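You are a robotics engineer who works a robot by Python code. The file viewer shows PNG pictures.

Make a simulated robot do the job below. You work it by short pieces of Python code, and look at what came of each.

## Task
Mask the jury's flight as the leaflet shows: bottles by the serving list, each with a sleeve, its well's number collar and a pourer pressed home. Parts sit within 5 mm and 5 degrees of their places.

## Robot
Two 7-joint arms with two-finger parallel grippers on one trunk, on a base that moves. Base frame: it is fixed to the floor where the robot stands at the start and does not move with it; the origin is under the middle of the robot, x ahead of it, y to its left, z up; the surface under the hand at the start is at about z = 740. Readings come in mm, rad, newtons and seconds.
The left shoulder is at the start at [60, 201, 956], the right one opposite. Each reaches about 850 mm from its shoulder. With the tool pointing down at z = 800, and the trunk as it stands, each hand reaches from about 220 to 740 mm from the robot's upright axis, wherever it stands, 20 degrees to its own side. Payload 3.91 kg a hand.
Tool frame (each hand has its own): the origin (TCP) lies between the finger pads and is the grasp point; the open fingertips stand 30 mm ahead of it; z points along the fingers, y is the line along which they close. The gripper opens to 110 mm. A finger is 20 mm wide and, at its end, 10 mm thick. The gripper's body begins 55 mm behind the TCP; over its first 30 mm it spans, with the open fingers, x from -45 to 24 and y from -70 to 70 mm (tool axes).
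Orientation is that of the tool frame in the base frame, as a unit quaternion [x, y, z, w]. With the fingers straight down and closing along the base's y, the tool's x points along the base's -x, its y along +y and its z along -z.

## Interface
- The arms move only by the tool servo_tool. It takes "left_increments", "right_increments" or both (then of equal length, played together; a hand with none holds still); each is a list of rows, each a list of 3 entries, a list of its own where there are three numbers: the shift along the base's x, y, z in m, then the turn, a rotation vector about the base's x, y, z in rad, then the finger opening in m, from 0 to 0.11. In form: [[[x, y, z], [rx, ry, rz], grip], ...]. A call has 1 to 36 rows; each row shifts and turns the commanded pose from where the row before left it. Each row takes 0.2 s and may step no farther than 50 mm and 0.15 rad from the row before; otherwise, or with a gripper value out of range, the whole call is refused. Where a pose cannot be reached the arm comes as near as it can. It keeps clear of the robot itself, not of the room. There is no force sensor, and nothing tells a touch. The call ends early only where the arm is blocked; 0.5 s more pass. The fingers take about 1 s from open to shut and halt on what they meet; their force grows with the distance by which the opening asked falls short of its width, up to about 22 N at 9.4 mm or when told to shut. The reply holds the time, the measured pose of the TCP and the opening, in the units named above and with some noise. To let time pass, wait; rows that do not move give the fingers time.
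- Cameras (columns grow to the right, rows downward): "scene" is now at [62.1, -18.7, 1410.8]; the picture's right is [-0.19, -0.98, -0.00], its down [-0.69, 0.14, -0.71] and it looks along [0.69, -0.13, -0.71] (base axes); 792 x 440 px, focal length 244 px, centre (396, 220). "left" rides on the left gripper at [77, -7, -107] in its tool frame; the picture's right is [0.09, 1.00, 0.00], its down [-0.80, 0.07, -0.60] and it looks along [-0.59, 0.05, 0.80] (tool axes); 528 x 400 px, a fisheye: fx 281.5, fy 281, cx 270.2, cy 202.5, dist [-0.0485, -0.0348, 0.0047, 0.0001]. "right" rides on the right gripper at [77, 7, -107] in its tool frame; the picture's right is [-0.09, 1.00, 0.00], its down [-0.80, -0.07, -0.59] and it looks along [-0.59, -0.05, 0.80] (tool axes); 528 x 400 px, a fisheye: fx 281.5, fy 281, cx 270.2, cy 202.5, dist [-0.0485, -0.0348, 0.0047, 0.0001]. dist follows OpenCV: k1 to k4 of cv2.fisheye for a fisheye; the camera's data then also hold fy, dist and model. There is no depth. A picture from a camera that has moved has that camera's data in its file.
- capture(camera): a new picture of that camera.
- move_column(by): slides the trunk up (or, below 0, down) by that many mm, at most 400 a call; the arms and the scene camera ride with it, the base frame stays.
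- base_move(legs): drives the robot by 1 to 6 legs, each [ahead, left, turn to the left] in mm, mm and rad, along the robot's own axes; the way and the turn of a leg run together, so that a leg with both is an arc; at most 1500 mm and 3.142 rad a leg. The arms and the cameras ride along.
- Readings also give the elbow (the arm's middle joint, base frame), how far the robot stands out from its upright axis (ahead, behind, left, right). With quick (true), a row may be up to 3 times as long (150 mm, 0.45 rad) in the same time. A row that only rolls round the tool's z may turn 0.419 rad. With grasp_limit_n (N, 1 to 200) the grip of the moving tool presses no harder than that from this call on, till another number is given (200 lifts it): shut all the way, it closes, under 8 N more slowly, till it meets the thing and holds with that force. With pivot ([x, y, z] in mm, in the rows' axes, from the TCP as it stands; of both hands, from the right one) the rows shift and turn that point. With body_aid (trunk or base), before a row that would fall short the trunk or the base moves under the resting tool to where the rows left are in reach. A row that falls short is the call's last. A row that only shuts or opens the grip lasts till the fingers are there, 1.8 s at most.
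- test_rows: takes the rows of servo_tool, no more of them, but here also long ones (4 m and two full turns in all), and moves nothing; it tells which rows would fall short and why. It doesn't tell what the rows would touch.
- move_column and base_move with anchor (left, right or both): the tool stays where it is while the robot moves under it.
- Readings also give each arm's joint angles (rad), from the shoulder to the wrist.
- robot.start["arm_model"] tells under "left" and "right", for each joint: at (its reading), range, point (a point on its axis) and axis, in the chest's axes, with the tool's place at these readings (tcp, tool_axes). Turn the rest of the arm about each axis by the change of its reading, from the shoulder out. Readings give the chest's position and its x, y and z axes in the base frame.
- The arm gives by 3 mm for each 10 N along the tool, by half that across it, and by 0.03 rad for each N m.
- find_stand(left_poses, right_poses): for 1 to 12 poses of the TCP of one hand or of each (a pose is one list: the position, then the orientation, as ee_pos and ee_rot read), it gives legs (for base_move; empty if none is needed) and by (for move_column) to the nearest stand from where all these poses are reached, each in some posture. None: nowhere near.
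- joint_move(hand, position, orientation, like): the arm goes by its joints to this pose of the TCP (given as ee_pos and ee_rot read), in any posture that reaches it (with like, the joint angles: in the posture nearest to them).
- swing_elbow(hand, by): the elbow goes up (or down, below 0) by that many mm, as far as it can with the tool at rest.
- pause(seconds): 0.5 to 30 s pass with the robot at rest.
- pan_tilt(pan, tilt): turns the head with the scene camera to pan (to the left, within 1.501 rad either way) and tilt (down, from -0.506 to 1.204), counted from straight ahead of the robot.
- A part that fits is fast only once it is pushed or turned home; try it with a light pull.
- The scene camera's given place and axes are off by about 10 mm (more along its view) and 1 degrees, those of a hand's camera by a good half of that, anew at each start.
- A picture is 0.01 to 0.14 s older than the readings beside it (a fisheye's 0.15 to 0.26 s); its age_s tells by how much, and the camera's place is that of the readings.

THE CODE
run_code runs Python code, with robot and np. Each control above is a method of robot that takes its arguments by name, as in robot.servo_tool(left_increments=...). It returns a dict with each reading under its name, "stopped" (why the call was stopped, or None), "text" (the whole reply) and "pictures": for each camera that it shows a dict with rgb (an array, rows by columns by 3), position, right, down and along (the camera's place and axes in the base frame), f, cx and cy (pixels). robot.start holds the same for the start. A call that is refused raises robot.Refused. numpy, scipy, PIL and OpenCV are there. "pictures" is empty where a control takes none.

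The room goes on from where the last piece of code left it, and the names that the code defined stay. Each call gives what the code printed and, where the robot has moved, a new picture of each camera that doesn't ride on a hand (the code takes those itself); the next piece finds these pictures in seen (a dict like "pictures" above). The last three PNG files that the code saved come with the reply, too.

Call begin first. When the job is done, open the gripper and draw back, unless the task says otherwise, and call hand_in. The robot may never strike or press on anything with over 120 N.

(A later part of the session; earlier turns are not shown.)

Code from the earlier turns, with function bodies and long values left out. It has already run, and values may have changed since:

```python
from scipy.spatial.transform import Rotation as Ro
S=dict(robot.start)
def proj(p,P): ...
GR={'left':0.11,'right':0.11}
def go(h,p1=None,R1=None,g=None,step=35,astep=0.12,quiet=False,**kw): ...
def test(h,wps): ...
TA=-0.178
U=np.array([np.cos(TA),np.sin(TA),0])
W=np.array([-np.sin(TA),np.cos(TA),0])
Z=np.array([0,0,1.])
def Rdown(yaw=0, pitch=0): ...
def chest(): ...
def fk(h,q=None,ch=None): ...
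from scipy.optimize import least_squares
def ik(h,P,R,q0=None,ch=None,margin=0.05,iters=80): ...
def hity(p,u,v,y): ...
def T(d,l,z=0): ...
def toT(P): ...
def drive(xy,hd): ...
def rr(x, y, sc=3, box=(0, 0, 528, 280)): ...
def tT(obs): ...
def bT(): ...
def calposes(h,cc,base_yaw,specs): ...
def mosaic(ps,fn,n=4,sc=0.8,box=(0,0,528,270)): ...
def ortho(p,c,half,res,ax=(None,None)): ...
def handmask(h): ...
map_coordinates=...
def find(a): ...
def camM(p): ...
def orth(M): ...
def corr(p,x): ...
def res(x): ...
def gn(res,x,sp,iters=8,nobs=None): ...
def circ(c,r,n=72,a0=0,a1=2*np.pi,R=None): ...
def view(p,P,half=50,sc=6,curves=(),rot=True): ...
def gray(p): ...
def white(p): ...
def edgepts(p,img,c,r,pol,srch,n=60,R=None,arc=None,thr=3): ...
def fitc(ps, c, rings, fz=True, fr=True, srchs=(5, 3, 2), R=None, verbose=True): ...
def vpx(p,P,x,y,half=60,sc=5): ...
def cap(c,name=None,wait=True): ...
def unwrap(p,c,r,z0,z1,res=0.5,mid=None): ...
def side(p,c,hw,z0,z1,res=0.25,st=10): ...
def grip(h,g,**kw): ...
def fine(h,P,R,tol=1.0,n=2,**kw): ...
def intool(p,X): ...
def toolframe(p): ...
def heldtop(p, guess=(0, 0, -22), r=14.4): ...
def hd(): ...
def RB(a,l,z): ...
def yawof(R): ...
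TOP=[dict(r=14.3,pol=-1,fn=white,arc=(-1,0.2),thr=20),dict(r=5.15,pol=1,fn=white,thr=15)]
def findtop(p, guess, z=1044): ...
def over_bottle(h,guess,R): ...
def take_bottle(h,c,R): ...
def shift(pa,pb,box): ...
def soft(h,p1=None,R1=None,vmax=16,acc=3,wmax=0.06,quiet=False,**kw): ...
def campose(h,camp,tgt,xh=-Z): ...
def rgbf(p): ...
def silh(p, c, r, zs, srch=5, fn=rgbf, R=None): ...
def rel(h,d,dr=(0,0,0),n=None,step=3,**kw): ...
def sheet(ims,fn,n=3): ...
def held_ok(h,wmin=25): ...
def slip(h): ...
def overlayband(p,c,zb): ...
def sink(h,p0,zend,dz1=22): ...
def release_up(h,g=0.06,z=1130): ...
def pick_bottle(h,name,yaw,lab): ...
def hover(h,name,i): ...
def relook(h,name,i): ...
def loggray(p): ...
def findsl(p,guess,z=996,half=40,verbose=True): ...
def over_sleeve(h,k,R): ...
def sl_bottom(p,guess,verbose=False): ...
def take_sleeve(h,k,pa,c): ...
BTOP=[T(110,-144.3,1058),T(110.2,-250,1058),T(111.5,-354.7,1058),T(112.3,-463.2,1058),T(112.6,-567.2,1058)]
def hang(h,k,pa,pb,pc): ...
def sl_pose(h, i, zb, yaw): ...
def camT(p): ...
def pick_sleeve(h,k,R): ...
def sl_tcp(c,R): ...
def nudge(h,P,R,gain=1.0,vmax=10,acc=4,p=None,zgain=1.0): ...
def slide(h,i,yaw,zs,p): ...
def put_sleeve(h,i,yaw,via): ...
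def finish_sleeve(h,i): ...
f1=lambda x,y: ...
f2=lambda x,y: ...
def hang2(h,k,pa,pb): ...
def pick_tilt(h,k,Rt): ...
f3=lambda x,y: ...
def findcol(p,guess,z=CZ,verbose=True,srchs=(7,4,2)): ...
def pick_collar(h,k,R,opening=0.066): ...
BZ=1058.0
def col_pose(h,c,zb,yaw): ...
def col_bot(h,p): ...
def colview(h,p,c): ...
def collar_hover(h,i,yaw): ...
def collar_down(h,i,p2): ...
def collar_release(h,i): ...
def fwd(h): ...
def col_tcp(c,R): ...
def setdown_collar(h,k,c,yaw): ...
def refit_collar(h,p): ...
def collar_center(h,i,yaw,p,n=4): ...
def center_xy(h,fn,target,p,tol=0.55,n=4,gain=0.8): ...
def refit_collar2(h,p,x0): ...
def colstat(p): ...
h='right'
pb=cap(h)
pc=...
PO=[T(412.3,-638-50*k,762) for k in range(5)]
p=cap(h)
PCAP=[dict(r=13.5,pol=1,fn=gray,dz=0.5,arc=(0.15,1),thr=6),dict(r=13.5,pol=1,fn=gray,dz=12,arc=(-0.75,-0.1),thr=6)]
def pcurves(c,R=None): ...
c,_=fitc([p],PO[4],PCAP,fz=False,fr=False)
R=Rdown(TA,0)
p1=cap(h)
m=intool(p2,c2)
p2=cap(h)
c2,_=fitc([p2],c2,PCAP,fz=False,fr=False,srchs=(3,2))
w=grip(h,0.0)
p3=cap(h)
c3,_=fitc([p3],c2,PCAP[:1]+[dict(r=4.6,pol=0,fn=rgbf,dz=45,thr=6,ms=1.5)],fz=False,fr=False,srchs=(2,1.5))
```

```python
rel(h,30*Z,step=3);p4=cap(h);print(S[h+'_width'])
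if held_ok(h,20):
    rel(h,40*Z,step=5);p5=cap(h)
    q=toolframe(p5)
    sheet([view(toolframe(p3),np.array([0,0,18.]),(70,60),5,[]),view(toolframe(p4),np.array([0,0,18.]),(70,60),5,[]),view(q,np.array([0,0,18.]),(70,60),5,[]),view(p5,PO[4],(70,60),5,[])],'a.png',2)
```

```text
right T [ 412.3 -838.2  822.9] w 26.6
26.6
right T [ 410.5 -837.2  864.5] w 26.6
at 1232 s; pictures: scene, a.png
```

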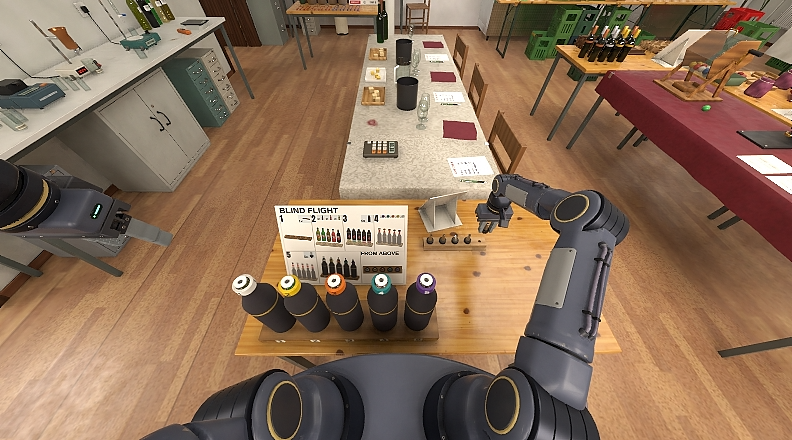

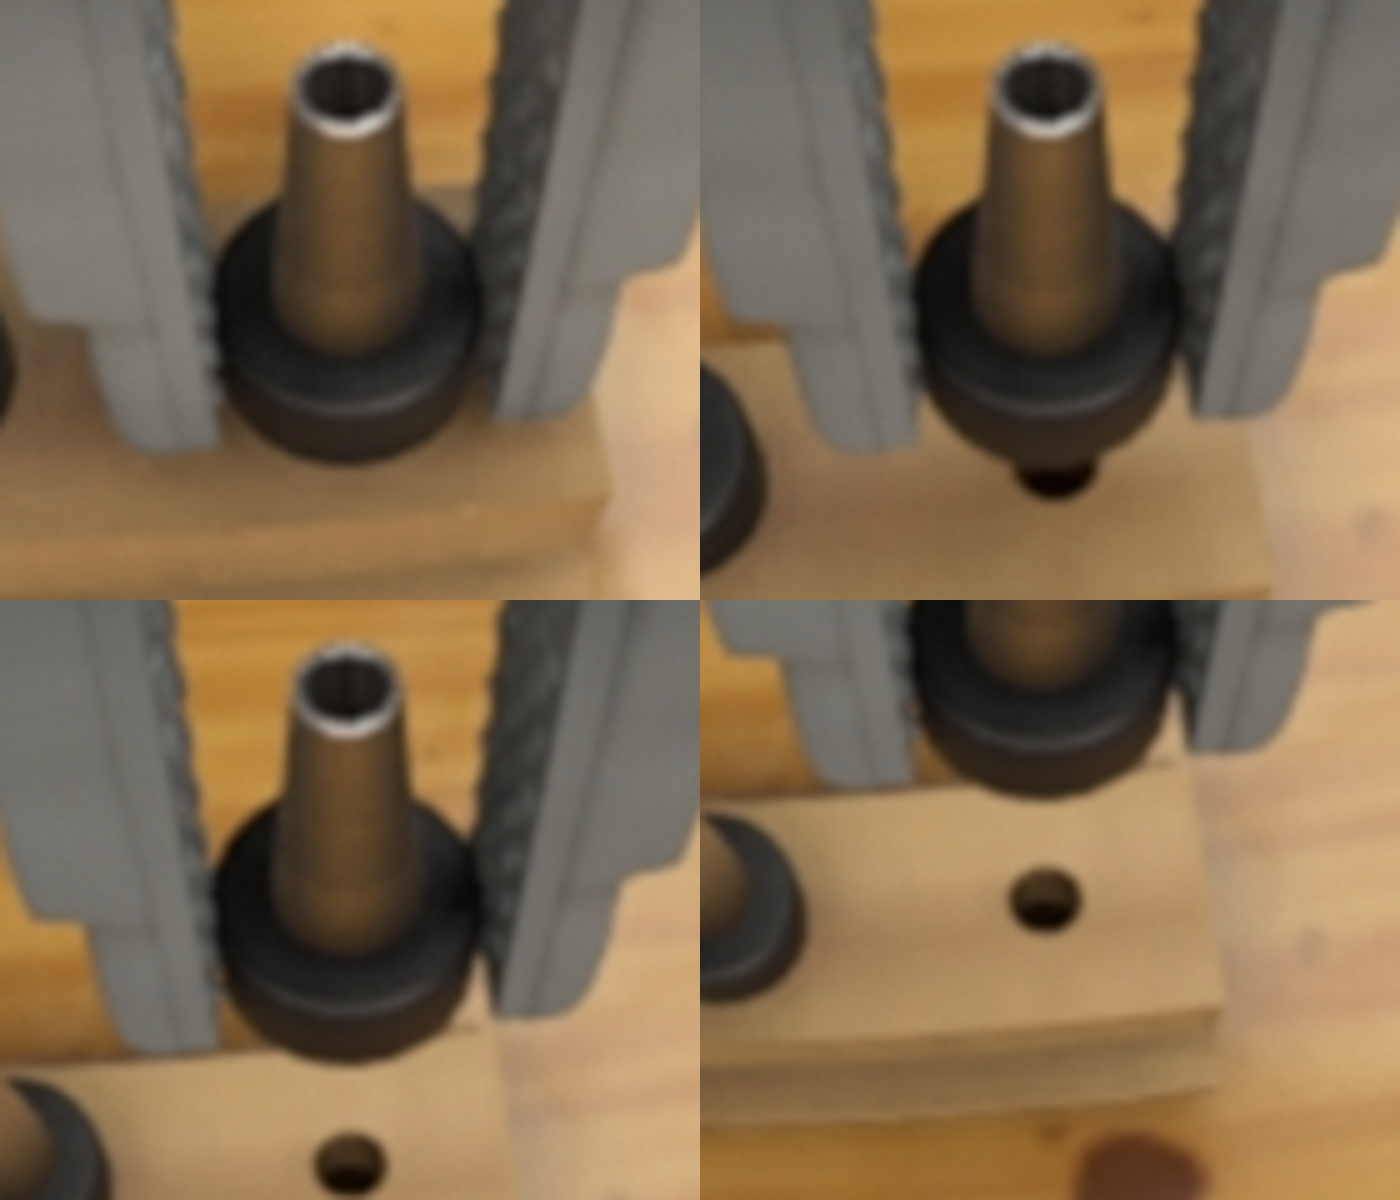

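```python
def fitpour(p,z0=31.3,x0=(0,0,0,0),fz=False):
    q=toolframe(p);g=gray(p);x=np.r_[x0,z0].astype(float);RF=Ro.from_rotvec([np.pi,0,0])
    def model(x):
        D=Ro.from_rotvec([x[3],x[2],0]);return np.array([x[0],x[1],x[4]]),D*RF,D.apply([0,0,-1.])
    rings=[(13.5,0.5,1,0.45,1,6),(13.5,12,1,-0.8,-0.35,6),(3.45,45,1,-1,1,15)]
    for sr in (3,2,1.5):
        m,R,up=model(x);E=[]
        for r_,dz,pol,lo,hi,thr in rings:
            e,nr,ok=edgepts(q,g,m+up*dz,r_,pol,sr,R=R,thr=thr);cs=(circ(0*m,1,60,R=R))[:,0];E.append((r_,dz,e,nr,ok&(cs>=lo)&(cs<=hi)))
        def f(x):
            m,R,up=model(x);return np.r_[np.concatenate([(((proj(q,circ(m+up*dz,r_,60,R=R))-e)*nr).sum(1))[ok]*(1 if dz<40 else .5) for r_,dz,e,nr,ok in E]),(x[4]-z0)*(0.05 if fz else 50),x[3]*10]
        so=least_squares(f,x,loss='cauchy',f_scale=.4,x_scale=[1,1,.02,.02,1]);x=so.x
    m,R,up=model(x);print('m',m.round(2),'tilt y,x deg',np.degrees(x[2:4]).round(1),'med',np.median(abs(so.fun)).round(2),len(so.fun))
    return m,up,view(q,np.array([0,0,18.]),(70,60),5,[circ(m+.5*up,13.5,40,R=R),circ(m+12*up,13.5,40,R=R),circ(m+45*up,3.45,20,R=R)])
for p_ in (p3,p4,p5): m,up,img=fitpour(p_)
fitpour(p5,fz=True)
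sheet([img],'a.png')
yaw=TA+0.95
Pw=T(250,-800,1200);Ph=np.r_[BTOP[0][:2],1200]
r=test('right',[(T(400,-838,1000),Rdown(TA,0)),(Pw,Rdown(TA+0.3,0)),(Ph,Rdown(yaw,0)),(Ph-[0,0,125],Rdown(yaw,0))])
for a in (-0.4,-0.62,-0.9):
    d=np.cos(a)*U+np.sin(a)*W;tg=np.r_[BTOP[0][:2],1068]
    PL,RL=campose('left',tg-230*d+15*Z,tg);print(a,toT(PL));test('left',[(PL+[0,0,100]-40*d,RL),(PL,RL)])
```

```text
m [-0.39  0.   31.3 ] tilt y,x deg [0.9 0.2] med 0.1 93
m [-0.46  0.03 31.3 ] tilt y,x deg [0.8 0.1] med 0.11 87
m [-0.48  0.08 31.3 ] tilt y,x deg [0.8 0. ] med 0.11 93
m [ 0.1   0.13 29.77] tilt y,x deg [0.  0.1] med 0.1 93
right hand would fall short: row 3, 4 (row 3: the arm would meet the other arm; short by 29.0 mm and 0.035 rad; no clear posture reaches the last pose from here; it does with the base 100.0 mm ahead and 0.0 to the left; it does with the tool turned by [0.262, 0.0, 0.0] rad about the base axes; with body_aid the robot looks for a place from which the rows are in reach)
-0.4 [  17.808  -96.051 1116.718]
every row is in reach
-0.62 [  30.142  -77.15  1116.718]
every row is in reach
-0.9 [  51.277  -57.749 1116.718]
every row is in reach
at 1232 s; pictures: scene, a.png
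```

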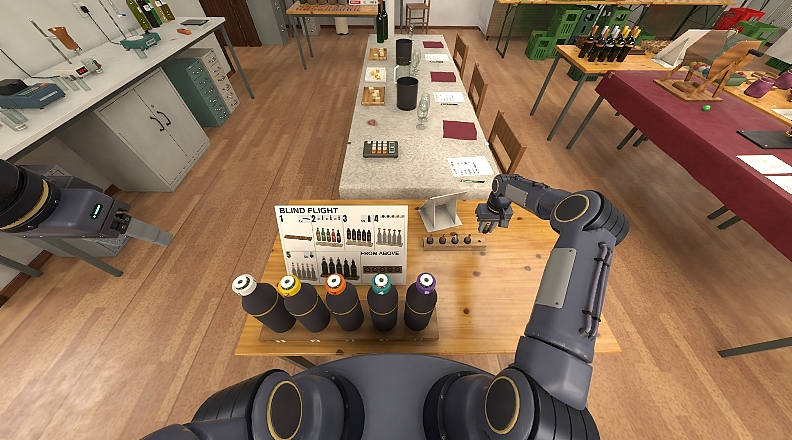

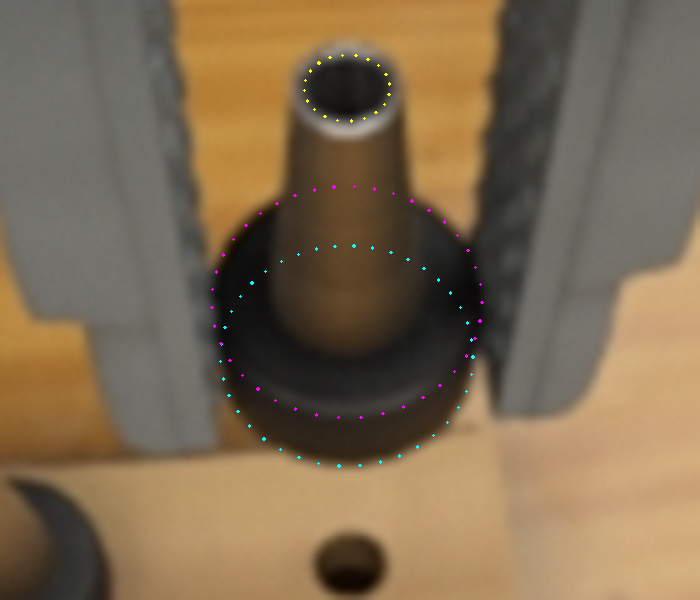

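```python
a=-0.62;d=np.cos(a)*U+np.sin(a)*W;tg=np.r_[BTOP[0][:2],1068]
PL,RL=campose('left',tg-240*d+10*Z,tg)
GR['left']=0.11
r=test('left',[(PL+[0,0,100]-60*d,RL),(PL,RL)])
go('left',PL+[0,0,110]-60*d,RL,step=30,quiet=True)
print(toT(np.array(S['left_elbow'])))
r=test('right',[(T(400,-838,1000),Rdown(TA,0)),(Pw,Rdown(TA+0.3,0)),(Ph,Rdown(yaw,0)),(Ph-[0,0,125],Rdown(yaw,0))])
```

```text
every row is in reach
[-411.866 -139.733 1262.9  ]
right hand would fall short: row 3 (row 3: joint 4, 6 at its end (1 is at the shoulder); short by 13.0 mm and 0.017 rad; another posture of the arm reaches the last pose; with body_aid the robot looks for a place from which the rows are in reach)
at 1235 s; pictures: scene
```

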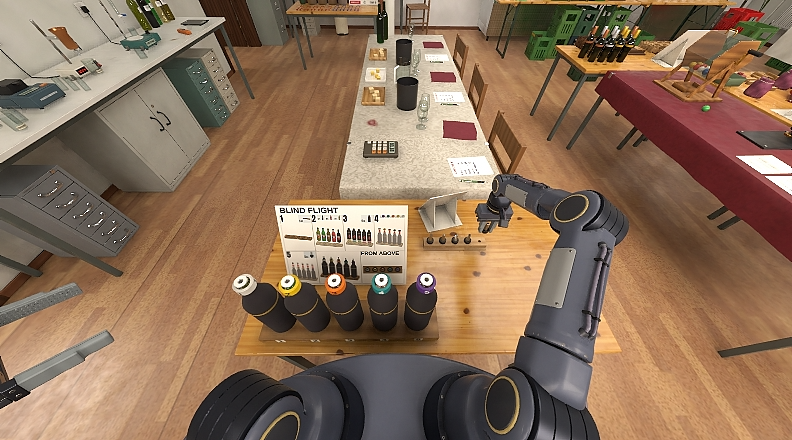

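```python
h='right'
soft(h,T(380,-838,1000),Rdown(TA,0),vmax=25,acc=6,quiet=True)
soft(h,T(250,-800,1180),Rdown(TA+0.3,0),vmax=30,acc=6,quiet=True)
drive(T(-190,-420,0),hd())
Ph=np.r_[BTOP[0][:2],1175]
r=test('right',[(Ph,Rdown(yaw,0)),(Ph-[0,0,105],Rdown(yaw,0))])
r=test('left',[(PL+[0,0,100]-60*d,RL),(PL,RL)])
p=cap(h);m,up,img=fitpour(p,30.3)
```

```text
right T [ 382.8 -842.   998.2] err [-2.1  4.5  1.8] [0.    0.    0.002] w 26.6 t 1238.3
base [196.0, -59.4, -0.185] T [-187.908 -418.28 ] t 1243.0
every row is in reach
every row is in reach
m [-0.18  0.18 30.3 ] tilt y,x deg [ 0.3 -0.1] med 0.11 86
at 1243 s; pictures: scene
```

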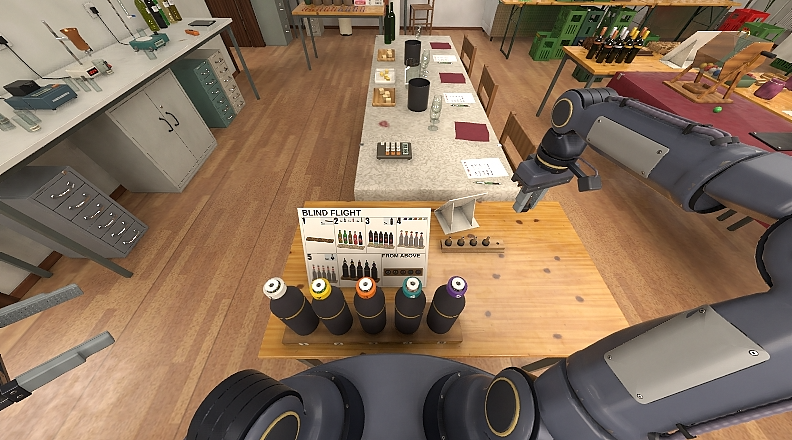

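```python
print('elbow',toT(np.array(S['right_elbow'])))
soft(h,T(200,-500,1190),Rdown(TA+0.7,0),vmax=30,acc=6,wmax=0.1,quiet=True);print('elbow',toT(np.array(S['right_elbow'])))
assert S['right_elbow'][2]>1220
soft(h,np.r_[BTOP[0][:2],1168],Rdown(yaw,0),vmax=30,acc=6,wmax=0.1,quiet=True);print('elbow',toT(np.array(S['right_elbow'])))
p0=cap(h);m,up,img=fitpour(p0,30.3)
c=fitc([p0],BTOP[0],TOP,fz=False,fr=False,srchs=(5,3,2))[0];print('prior',toT(BTOP[0]))
go('left',PL+[0,0,60]-40*d,RL,step=30,quiet=True);go('left',PL,RL,step=20,quiet=True);pl=cap('left')
sheet([view(p0,c,(70,60),5,[circ(c,14.3,40)]),side(pl,c,40,1020,1180,0.2)],'a.png',2)
```

```text
elbow [ -47.558 -762.976 1429.8  ]
elbow [ -17.979 -719.552 1437.6  ]
elbow [  55.633 -453.82  1361.2  ]
m [-0.08  0.11 30.3 ] tilt y,x deg [0.5 0.1] med 0.07 90
T [ 109.6 -142.8 1058. ] r [14.3   5.15] n 97 med 0.29 inl 0.77
prior [ 109.546 -142.437 1058.   ]
at 1255 s; pictures: scene, a.png
```

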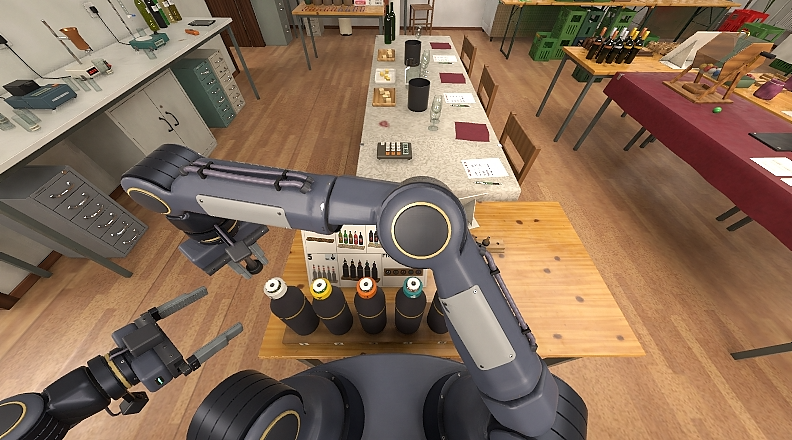

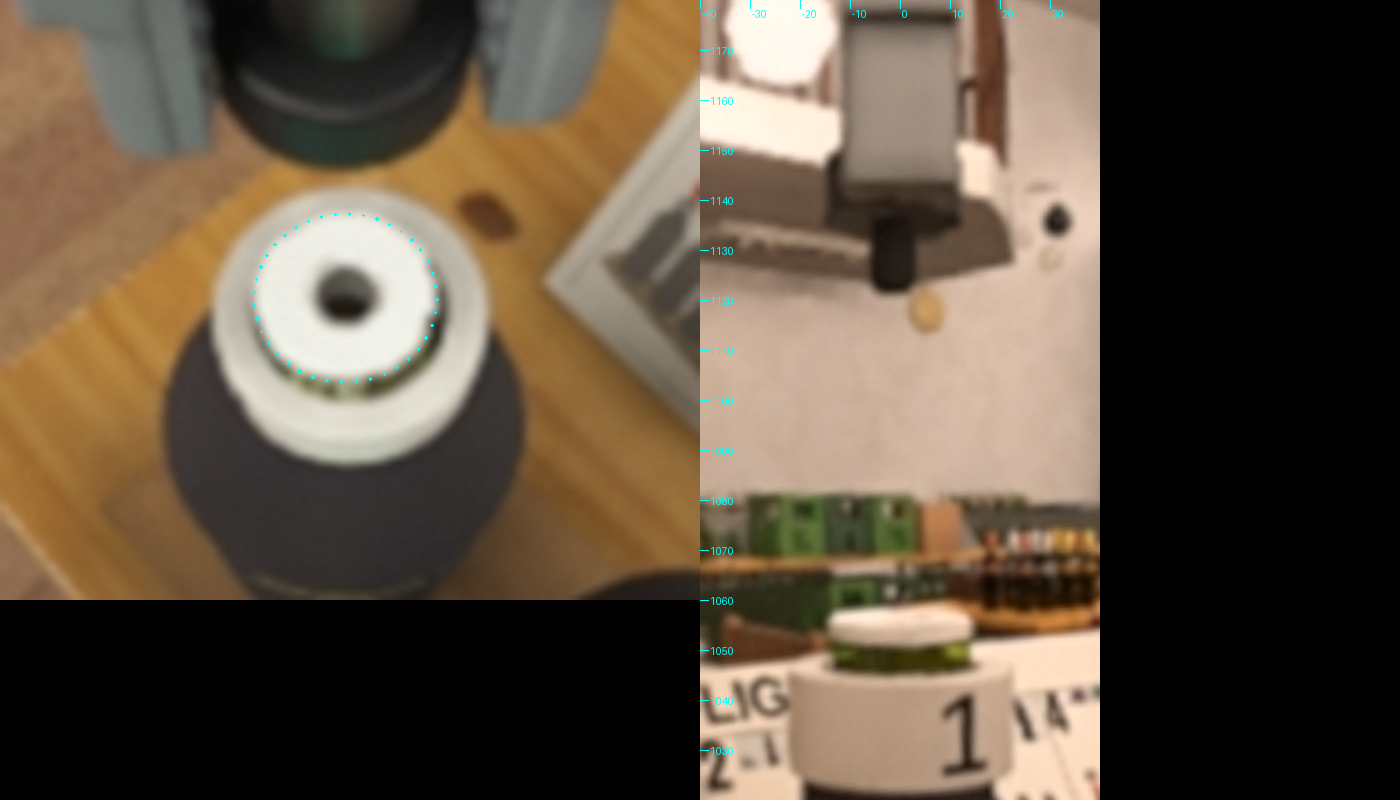

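```python
PH={}
PH['m']=m;PH['up']=up
def pour_pose(c,zb,yaw):
    R=Rdown(yaw,0);R=Ro.from_rotvec(np.cross(R.apply(PH['up']),Z))*R
    return np.r_[c[:2],zb]-R.apply(PH['m']),R
def pour_bot(p): return p['P']+p['R'].apply(PH['m'])
def pour_tip(p): return p['P']+p['R'].apply(PH['m']-15*PH['up'])
BTOP[0]=(BTOP[0]+c)/2;c=BTOP[0]
PL2=PL+[0,0,50]-20*d
go('left',PL2,RL,step=20,quiet=True)
P,R=pour_pose(c,BZ+28,yaw);nudge(h,P,R,p=p0,vmax=15);p1=cap(h);print((toT(pour_tip(p1))-toT(c)).round(1))
rel(h,np.r_[c[:2],BZ+4]-pour_tip(p1));p2=cap(h);print((toT(pour_tip(p2))-toT(c)).round(1))
pl=cap('left')
sheet([view(p2,c,(70,60),5,[circ(c,14.3,40),circ(c,4.5,20),circ(pour_tip(p2),4.5,20)]),side(pl,c,30,1035,1100,0.1,5)],'a.png',2)
```

```text
[ 0.8 -0.5 13.9]
right T [ 109.8 -143.9 1106.6] w 26.6
[ 0.3 -0.6  3.9]
at 1261 s; pictures: scene, a.png
```

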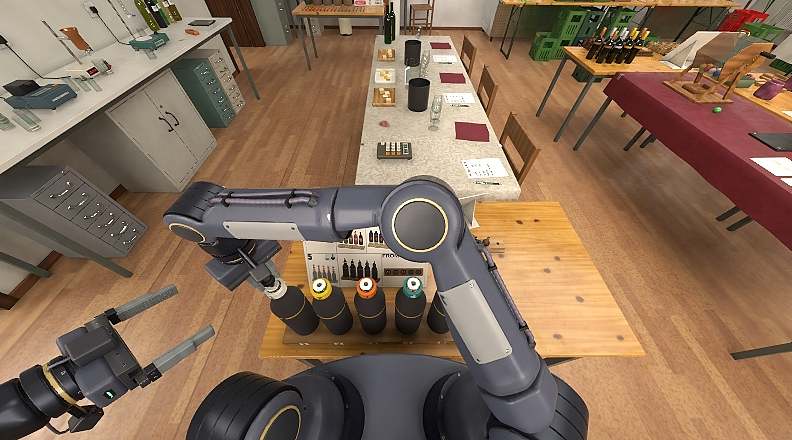

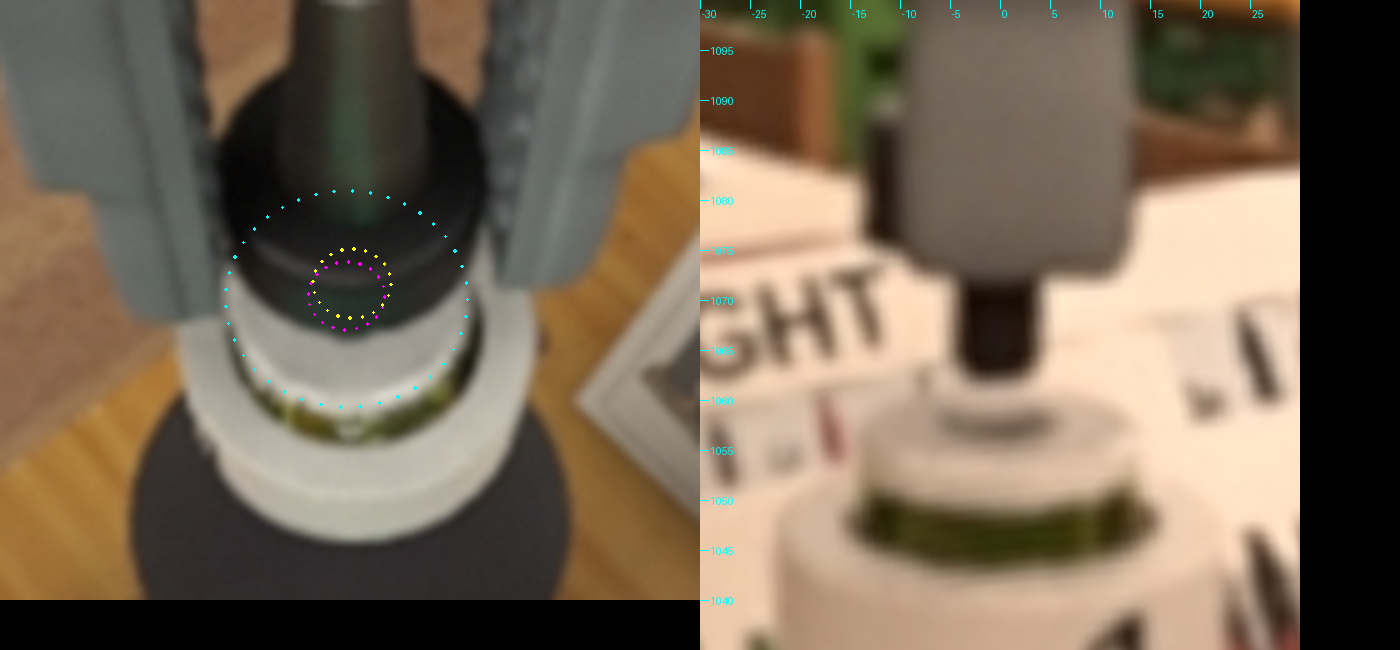

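```python
def pstat(tag=''):
    p=cap('right');pl=cap('left');print(tag,'cap bottom above top',(toT(pour_bot(p))-toT(c)).round(1),'w',S['right_width']);return p,pl
rel(h,-10*Z,step=2);p3,pl3=pstat()
m,up,img=fitpour(p3,30.3)
sheet([view(p3,c,(70,60),5,[circ(c,14.3,40)]),side(pl3,c,30,1035,1100,0.1,5)],'a.png',2)
```

```text
right T [ 110.1 -145.8 1095.5] w 26.6
 cap bottom above top [ 0.6 -1.9  7.7] w 26.6
m [-0.06  0.2  30.3 ] tilt y,x deg [0.5 0.1] med 0.07 91
at 1263 s; pictures: scene, a.png
```

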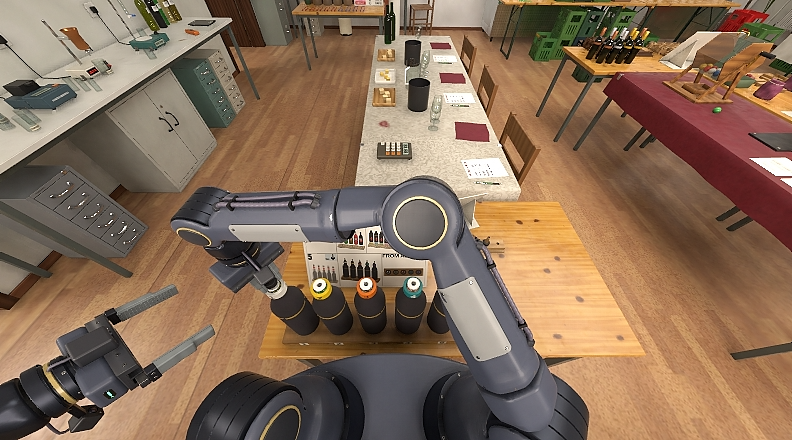

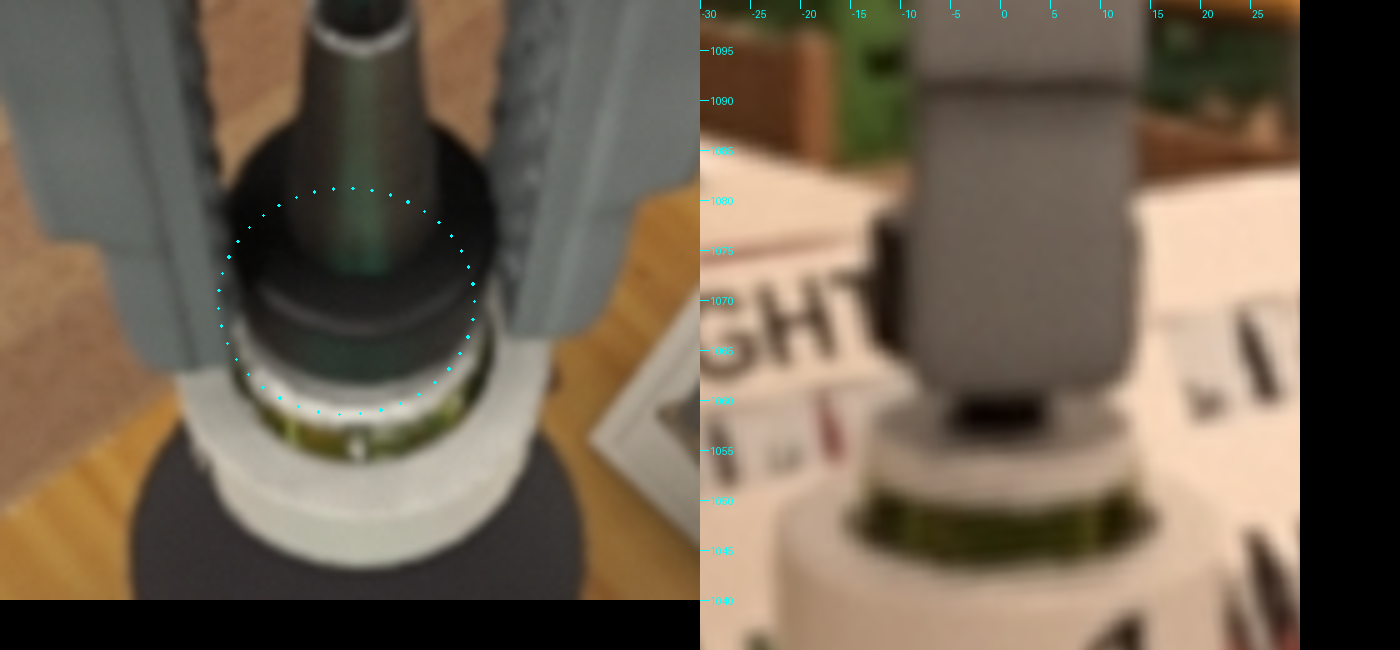

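```python
ims=[]
for k in range(4):
    rel(h,-3*Z,step=1.5);p4,pl4=pstat(k)
    m,up,img=fitpour(p4,30.3,fz=True)
    ims.append(side(pl4,c,22,1040,1085,0.1,5))
ims.append(view(p4,c,(44,45),5,[circ(c,14.3,40)]))
sheet(ims,'a.png',3)
```

```text
right T [ 111.4 -145.4 1092.3] w 26.6
0 cap bottom above top [ 1.9 -1.9  5.2] w 26.6
m [ 0.77  0.69 29.72] tilt y,x deg [ 1.  -0.5] med 0.07 91
right T [ 109.8 -146.3 1090.7] w 26.6
1 cap bottom above top [ 0.8 -2.3  2.8] w 26.6
m [-0.13  0.2  30.18] tilt y,x deg [0.3 0.1] med 0.07 91
right T [ 110.  -144.3 1088.9] w 26.6
2 cap bottom above top [ 0.5 -1.3  0. ] w 26.6
m [-0.13  0.14 30.17] tilt y,x deg [0.6 0.1] med 0.06 91
right T [ 109.7 -144.6 1088.9] w 26.6
3 cap bottom above top [ 0.6 -1.1  0. ] w 26.6
m [-0.18  0.13 30.24] tilt y,x deg [0.6 0.1] med 0.07 93
at 1270 s; pictures: scene, a.png
```

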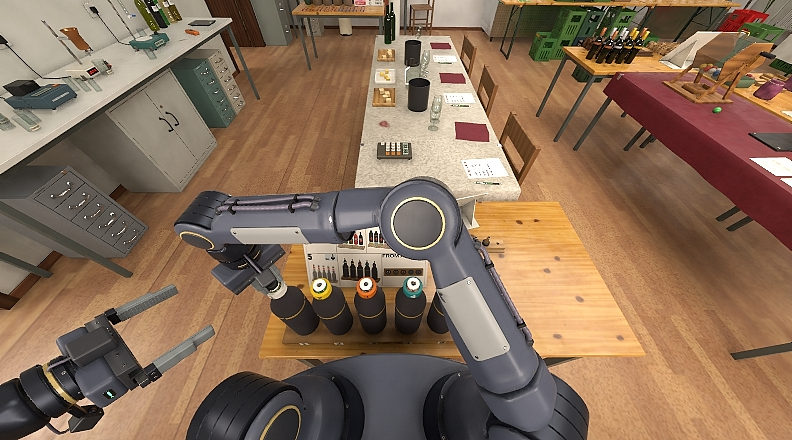

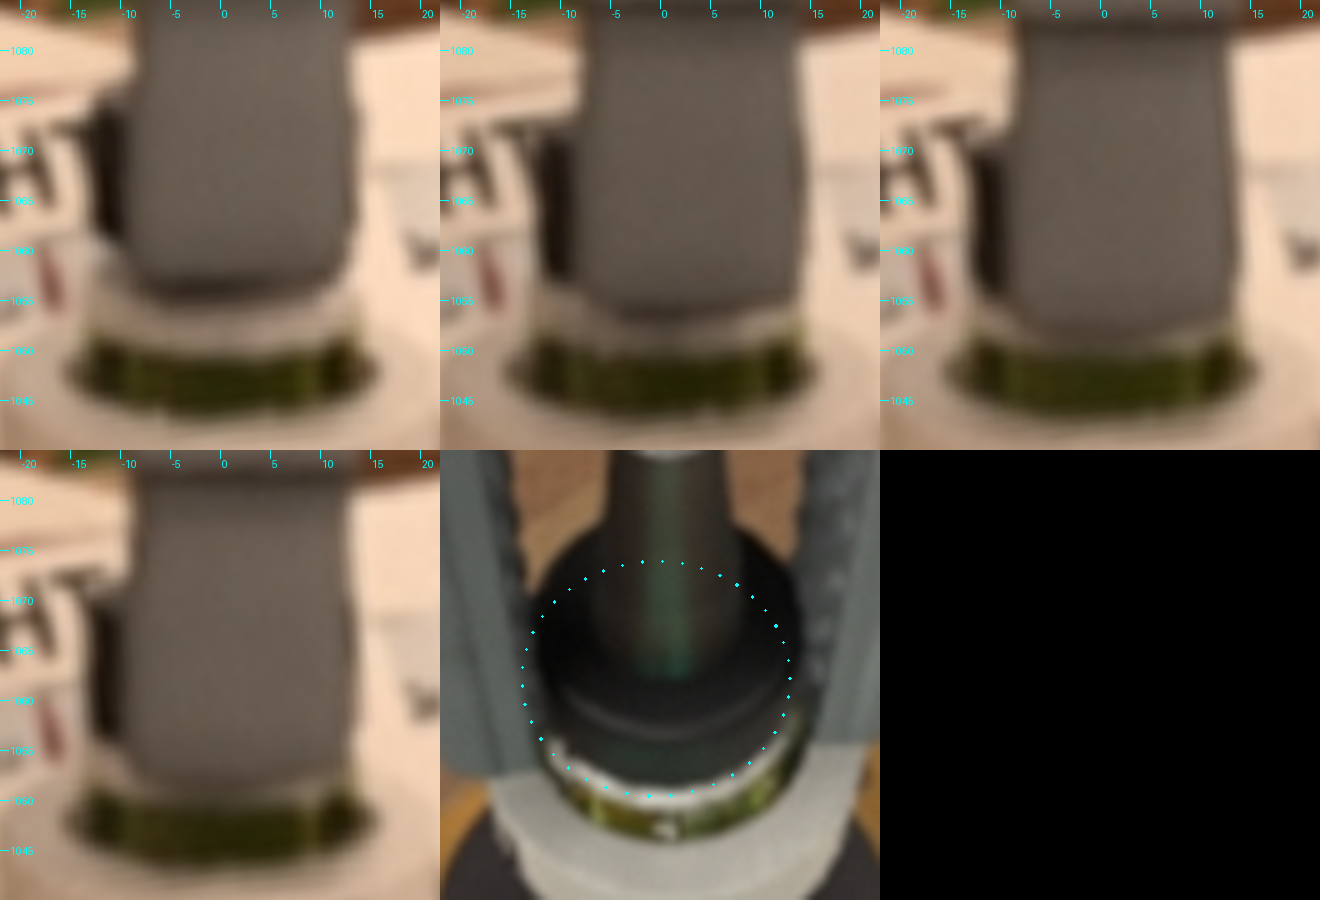

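```python
ims=[side(pl4,c,22,1040,1085,0.1,5)]
rel(h,-3*Z,step=1.5);p5,pl5=pstat('push');fitpour(p5,30.3,fz=True);ims.append(side(pl5,c,22,1040,1085,0.1,5))
rel(h,7*Z,step=2);p5,pl5=pstat('neutral');ims.append(side(pl5,c,22,1040,1085,0.1,5))
rel(h,1.5*Z,step=2);p5,pl5=pstat('pull1');ims.append(side(pl5,c,22,1040,1085,0.1,5))
rel(h,1.2*Z,step=2);p5,pl5=pstat('pull2');ims.append(side(pl5,c,22,1040,1085,0.1,5))
sheet(ims,'a.png',3)
```

```text
right T [ 109.9 -144.  1088.8] w 26.6
push cap bottom above top [ 0.5 -0.1  0.6] w 26.6
m [-0.21  0.12 30.37] tilt y,x deg [0.8 0.1] med 0.06 93
right T [ 110.  -143.9 1088.8] w 26.6
neutral cap bottom above top [ 0.3 -0.1  0.7] w 26.6
right T [ 109.5 -144.5 1087.5] w 26.6
pull1 cap bottom above top [-0.1 -0.4  0. ] w 26.6
right T [ 109.4 -144.1 1087.5] w 26.6
pull2 cap bottom above top [-0.  -0.3 -0. ] w 26.6
at 1276 s; pictures: scene, a.png
```

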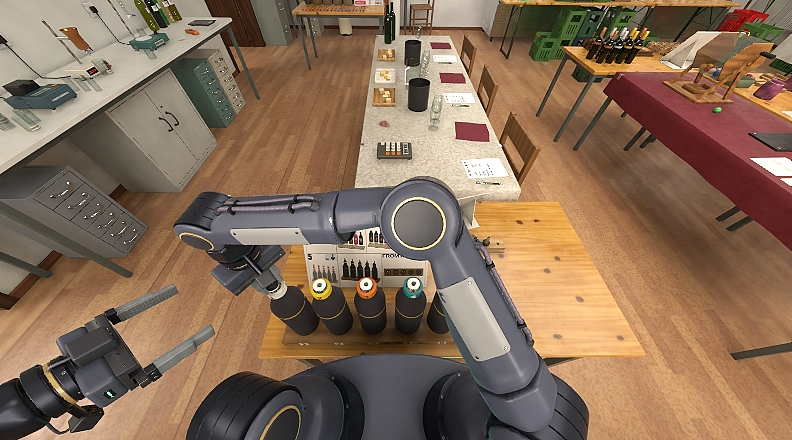

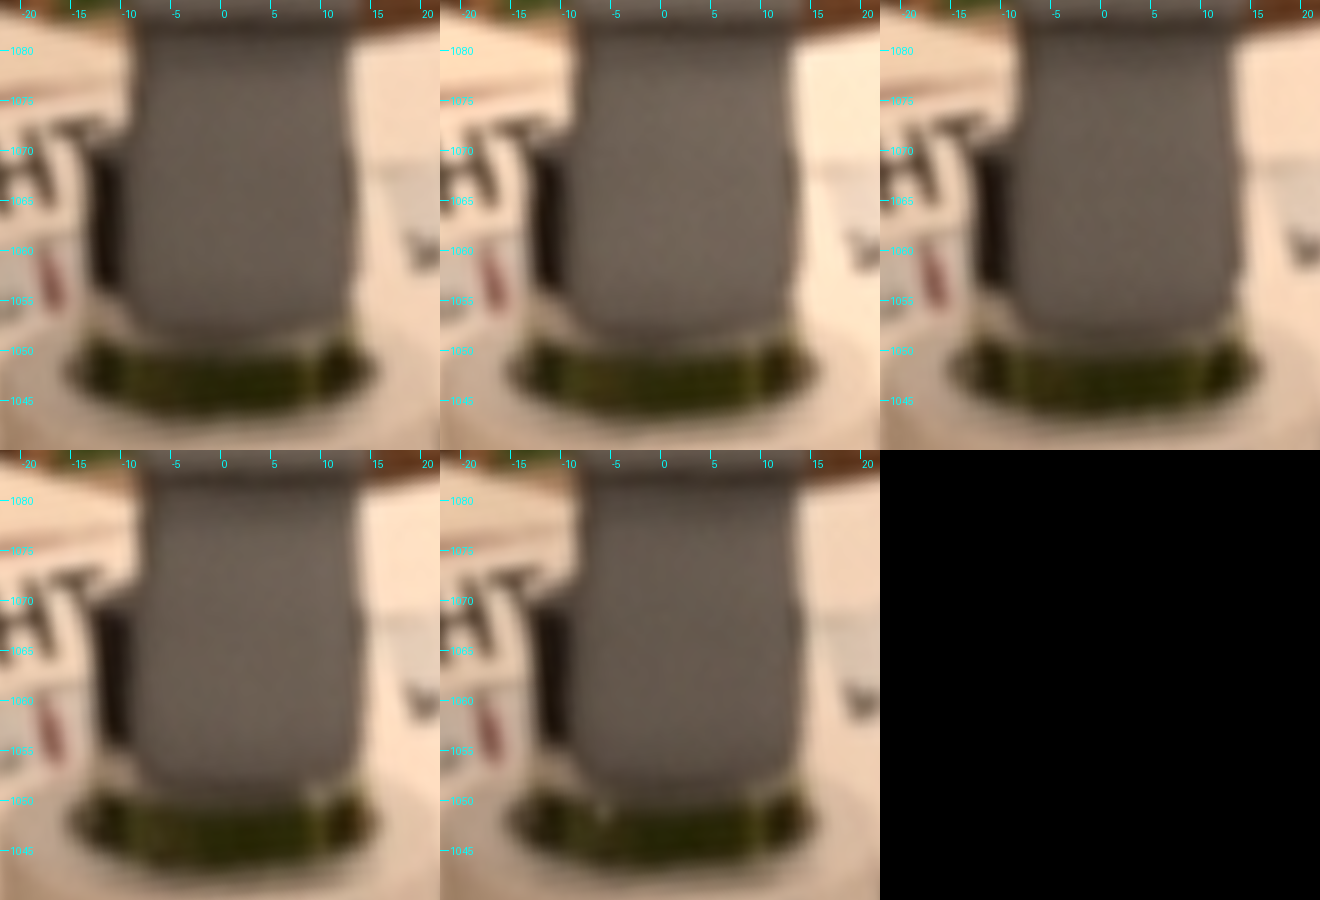

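```python
ims=[side(pl5,c,26,1020,1085,0.1,5)]
rel(h,1.5*Z,step=2);p6,pl6=pstat('pull3');ims.append(side(pl6,c,26,1020,1085,0.1,5))
sheet(ims,'a.png',3)
```

```text
right T [ 110.1 -144.7 1087.6] w 26.6
pull3 cap bottom above top [-0.1 -2.2  4.8] w 26.6
at 1278 s; pictures: scene, a.png
```

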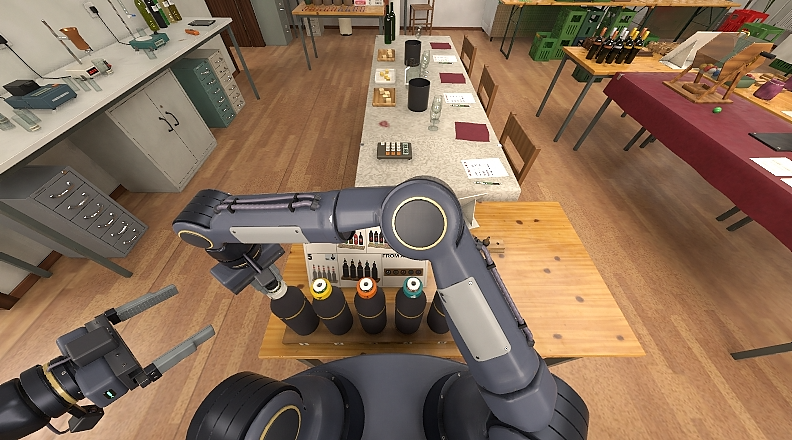

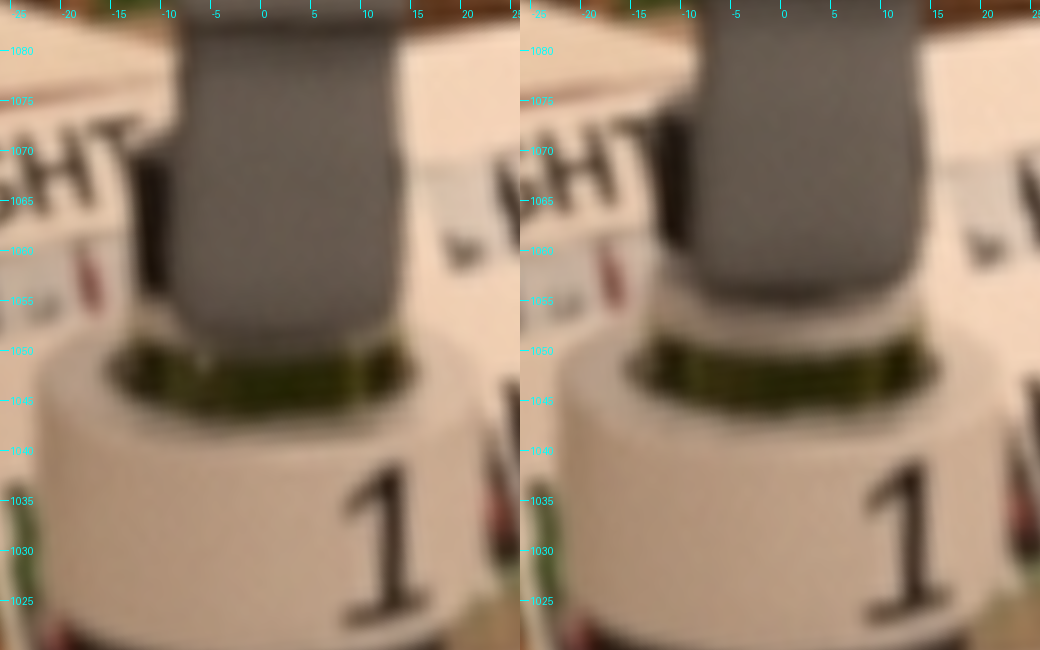

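```python
def capz(pl,c,x0=-12.2,x1=-10.2):
    # top and bottom of the dark cap along a vertical strip
    dc=np.asarray(c)-pl['position'];dc[2]=0;dc/=np.linalg.norm(dc);e=np.cross(dc,Z)
    a=np.linspace(x0,x1,7);zz=np.arange(1050,1082,.1);G=np.array([c[0],c[1],0])+a[None,:,None]*e+zz[:,None,None]*Z
    uv=proj(pl,G);I=map_coordinates(gray(pl),[uv[...,1],uv[...,0]],order=1).mean(1);return zz,I
ims=[];log=[]
for dz in (-4,-2,-2,-2,-2):
    rel(h,dz*Z,step=1.5);p6,pl6=pstat(dz);ims.append(side(pl6,c,22,1040,1090,0.1,5))
sheet(ims,'a.png',3)
```

```text
right T [ 109.9 -144.8 1088.7] w 26.6
-4 cap bottom above top [ 0.5 -1.1  0.8] w 26.6
right T [ 109.5 -143.9 1089.2] w 26.6
-2 cap bottom above top [ 0.1 -0.5  1.1] w 26.6
right T [ 109.5 -143.7 1089.2] w 26.6
-2 cap bottom above top [ 0.2 -0.8  0.4] w 26.6
right T [ 109.4 -143.7 1089.2] w 26.6
-2 cap bottom above top [ 0.2 -0.7  0.4] w 26.6
right T [ 109.6 -143.6 1089.2] w 26.6
-2 cap bottom above top [ 0.4 -0.6  0.4] w 26.6
at 1286 s; pictures: scene, a.png
```

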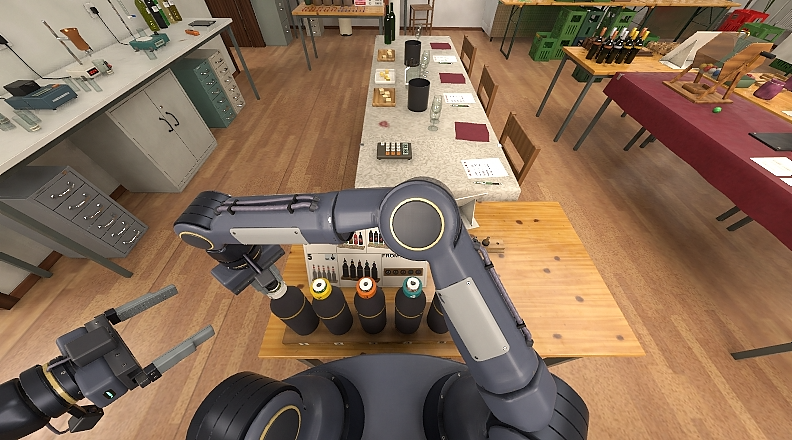

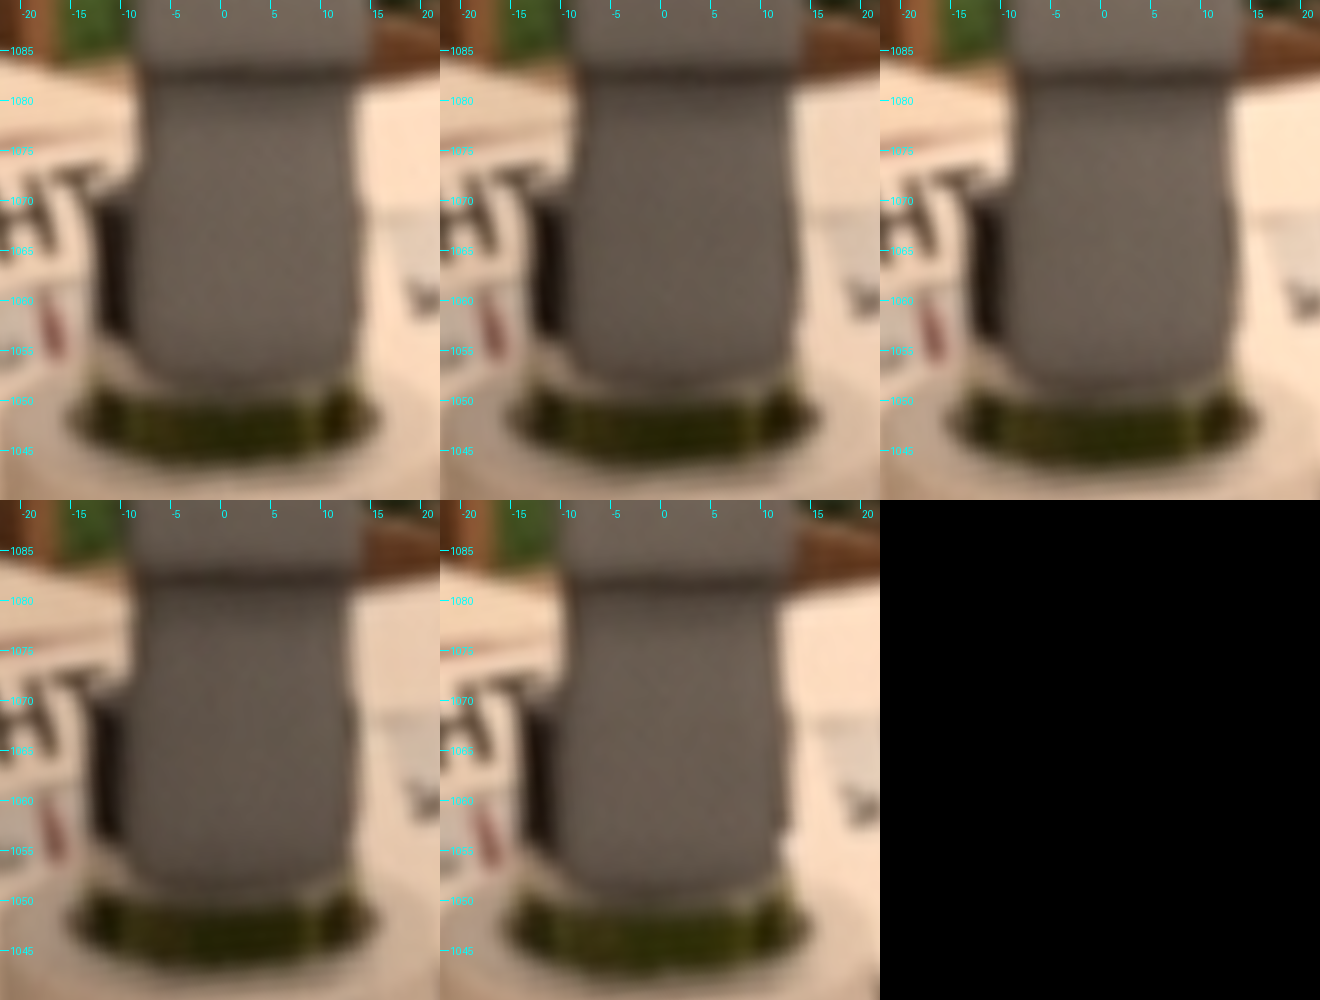

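```python
def same(p,ref):
    q=dict(ref);q['rgb']=p['rgb'];return q
plA=pl6
rel(h,6*Z,step=2);pn,pln=pstat('eased')
grip(h,0.045);plo=cap('left')
rel(h,55*Z,step=10);pu,plu=pstat('up')
ims=[side(same(q,pl4),c,22,1040,1110,0.125,5) for q in (pl4,pl5,plA,pln,plu)]
sheet(ims,'a.png',5)
sheet([view(pu,c+[0,0,15],(70,60),5,pcurves(c))],'b.png')
```

```text
right T [ 109.6 -143.6 1089.2] w 26.6
eased cap bottom above top [ 0.4 -0.7  0.4] w 26.6
right T [ 111.2 -144.6 1143.7] w 44.7
up cap bottom above top [ 1.6 -1.1 54.2] w 44.7
at 1291 s; pictures: scene, a.png, b.png
```

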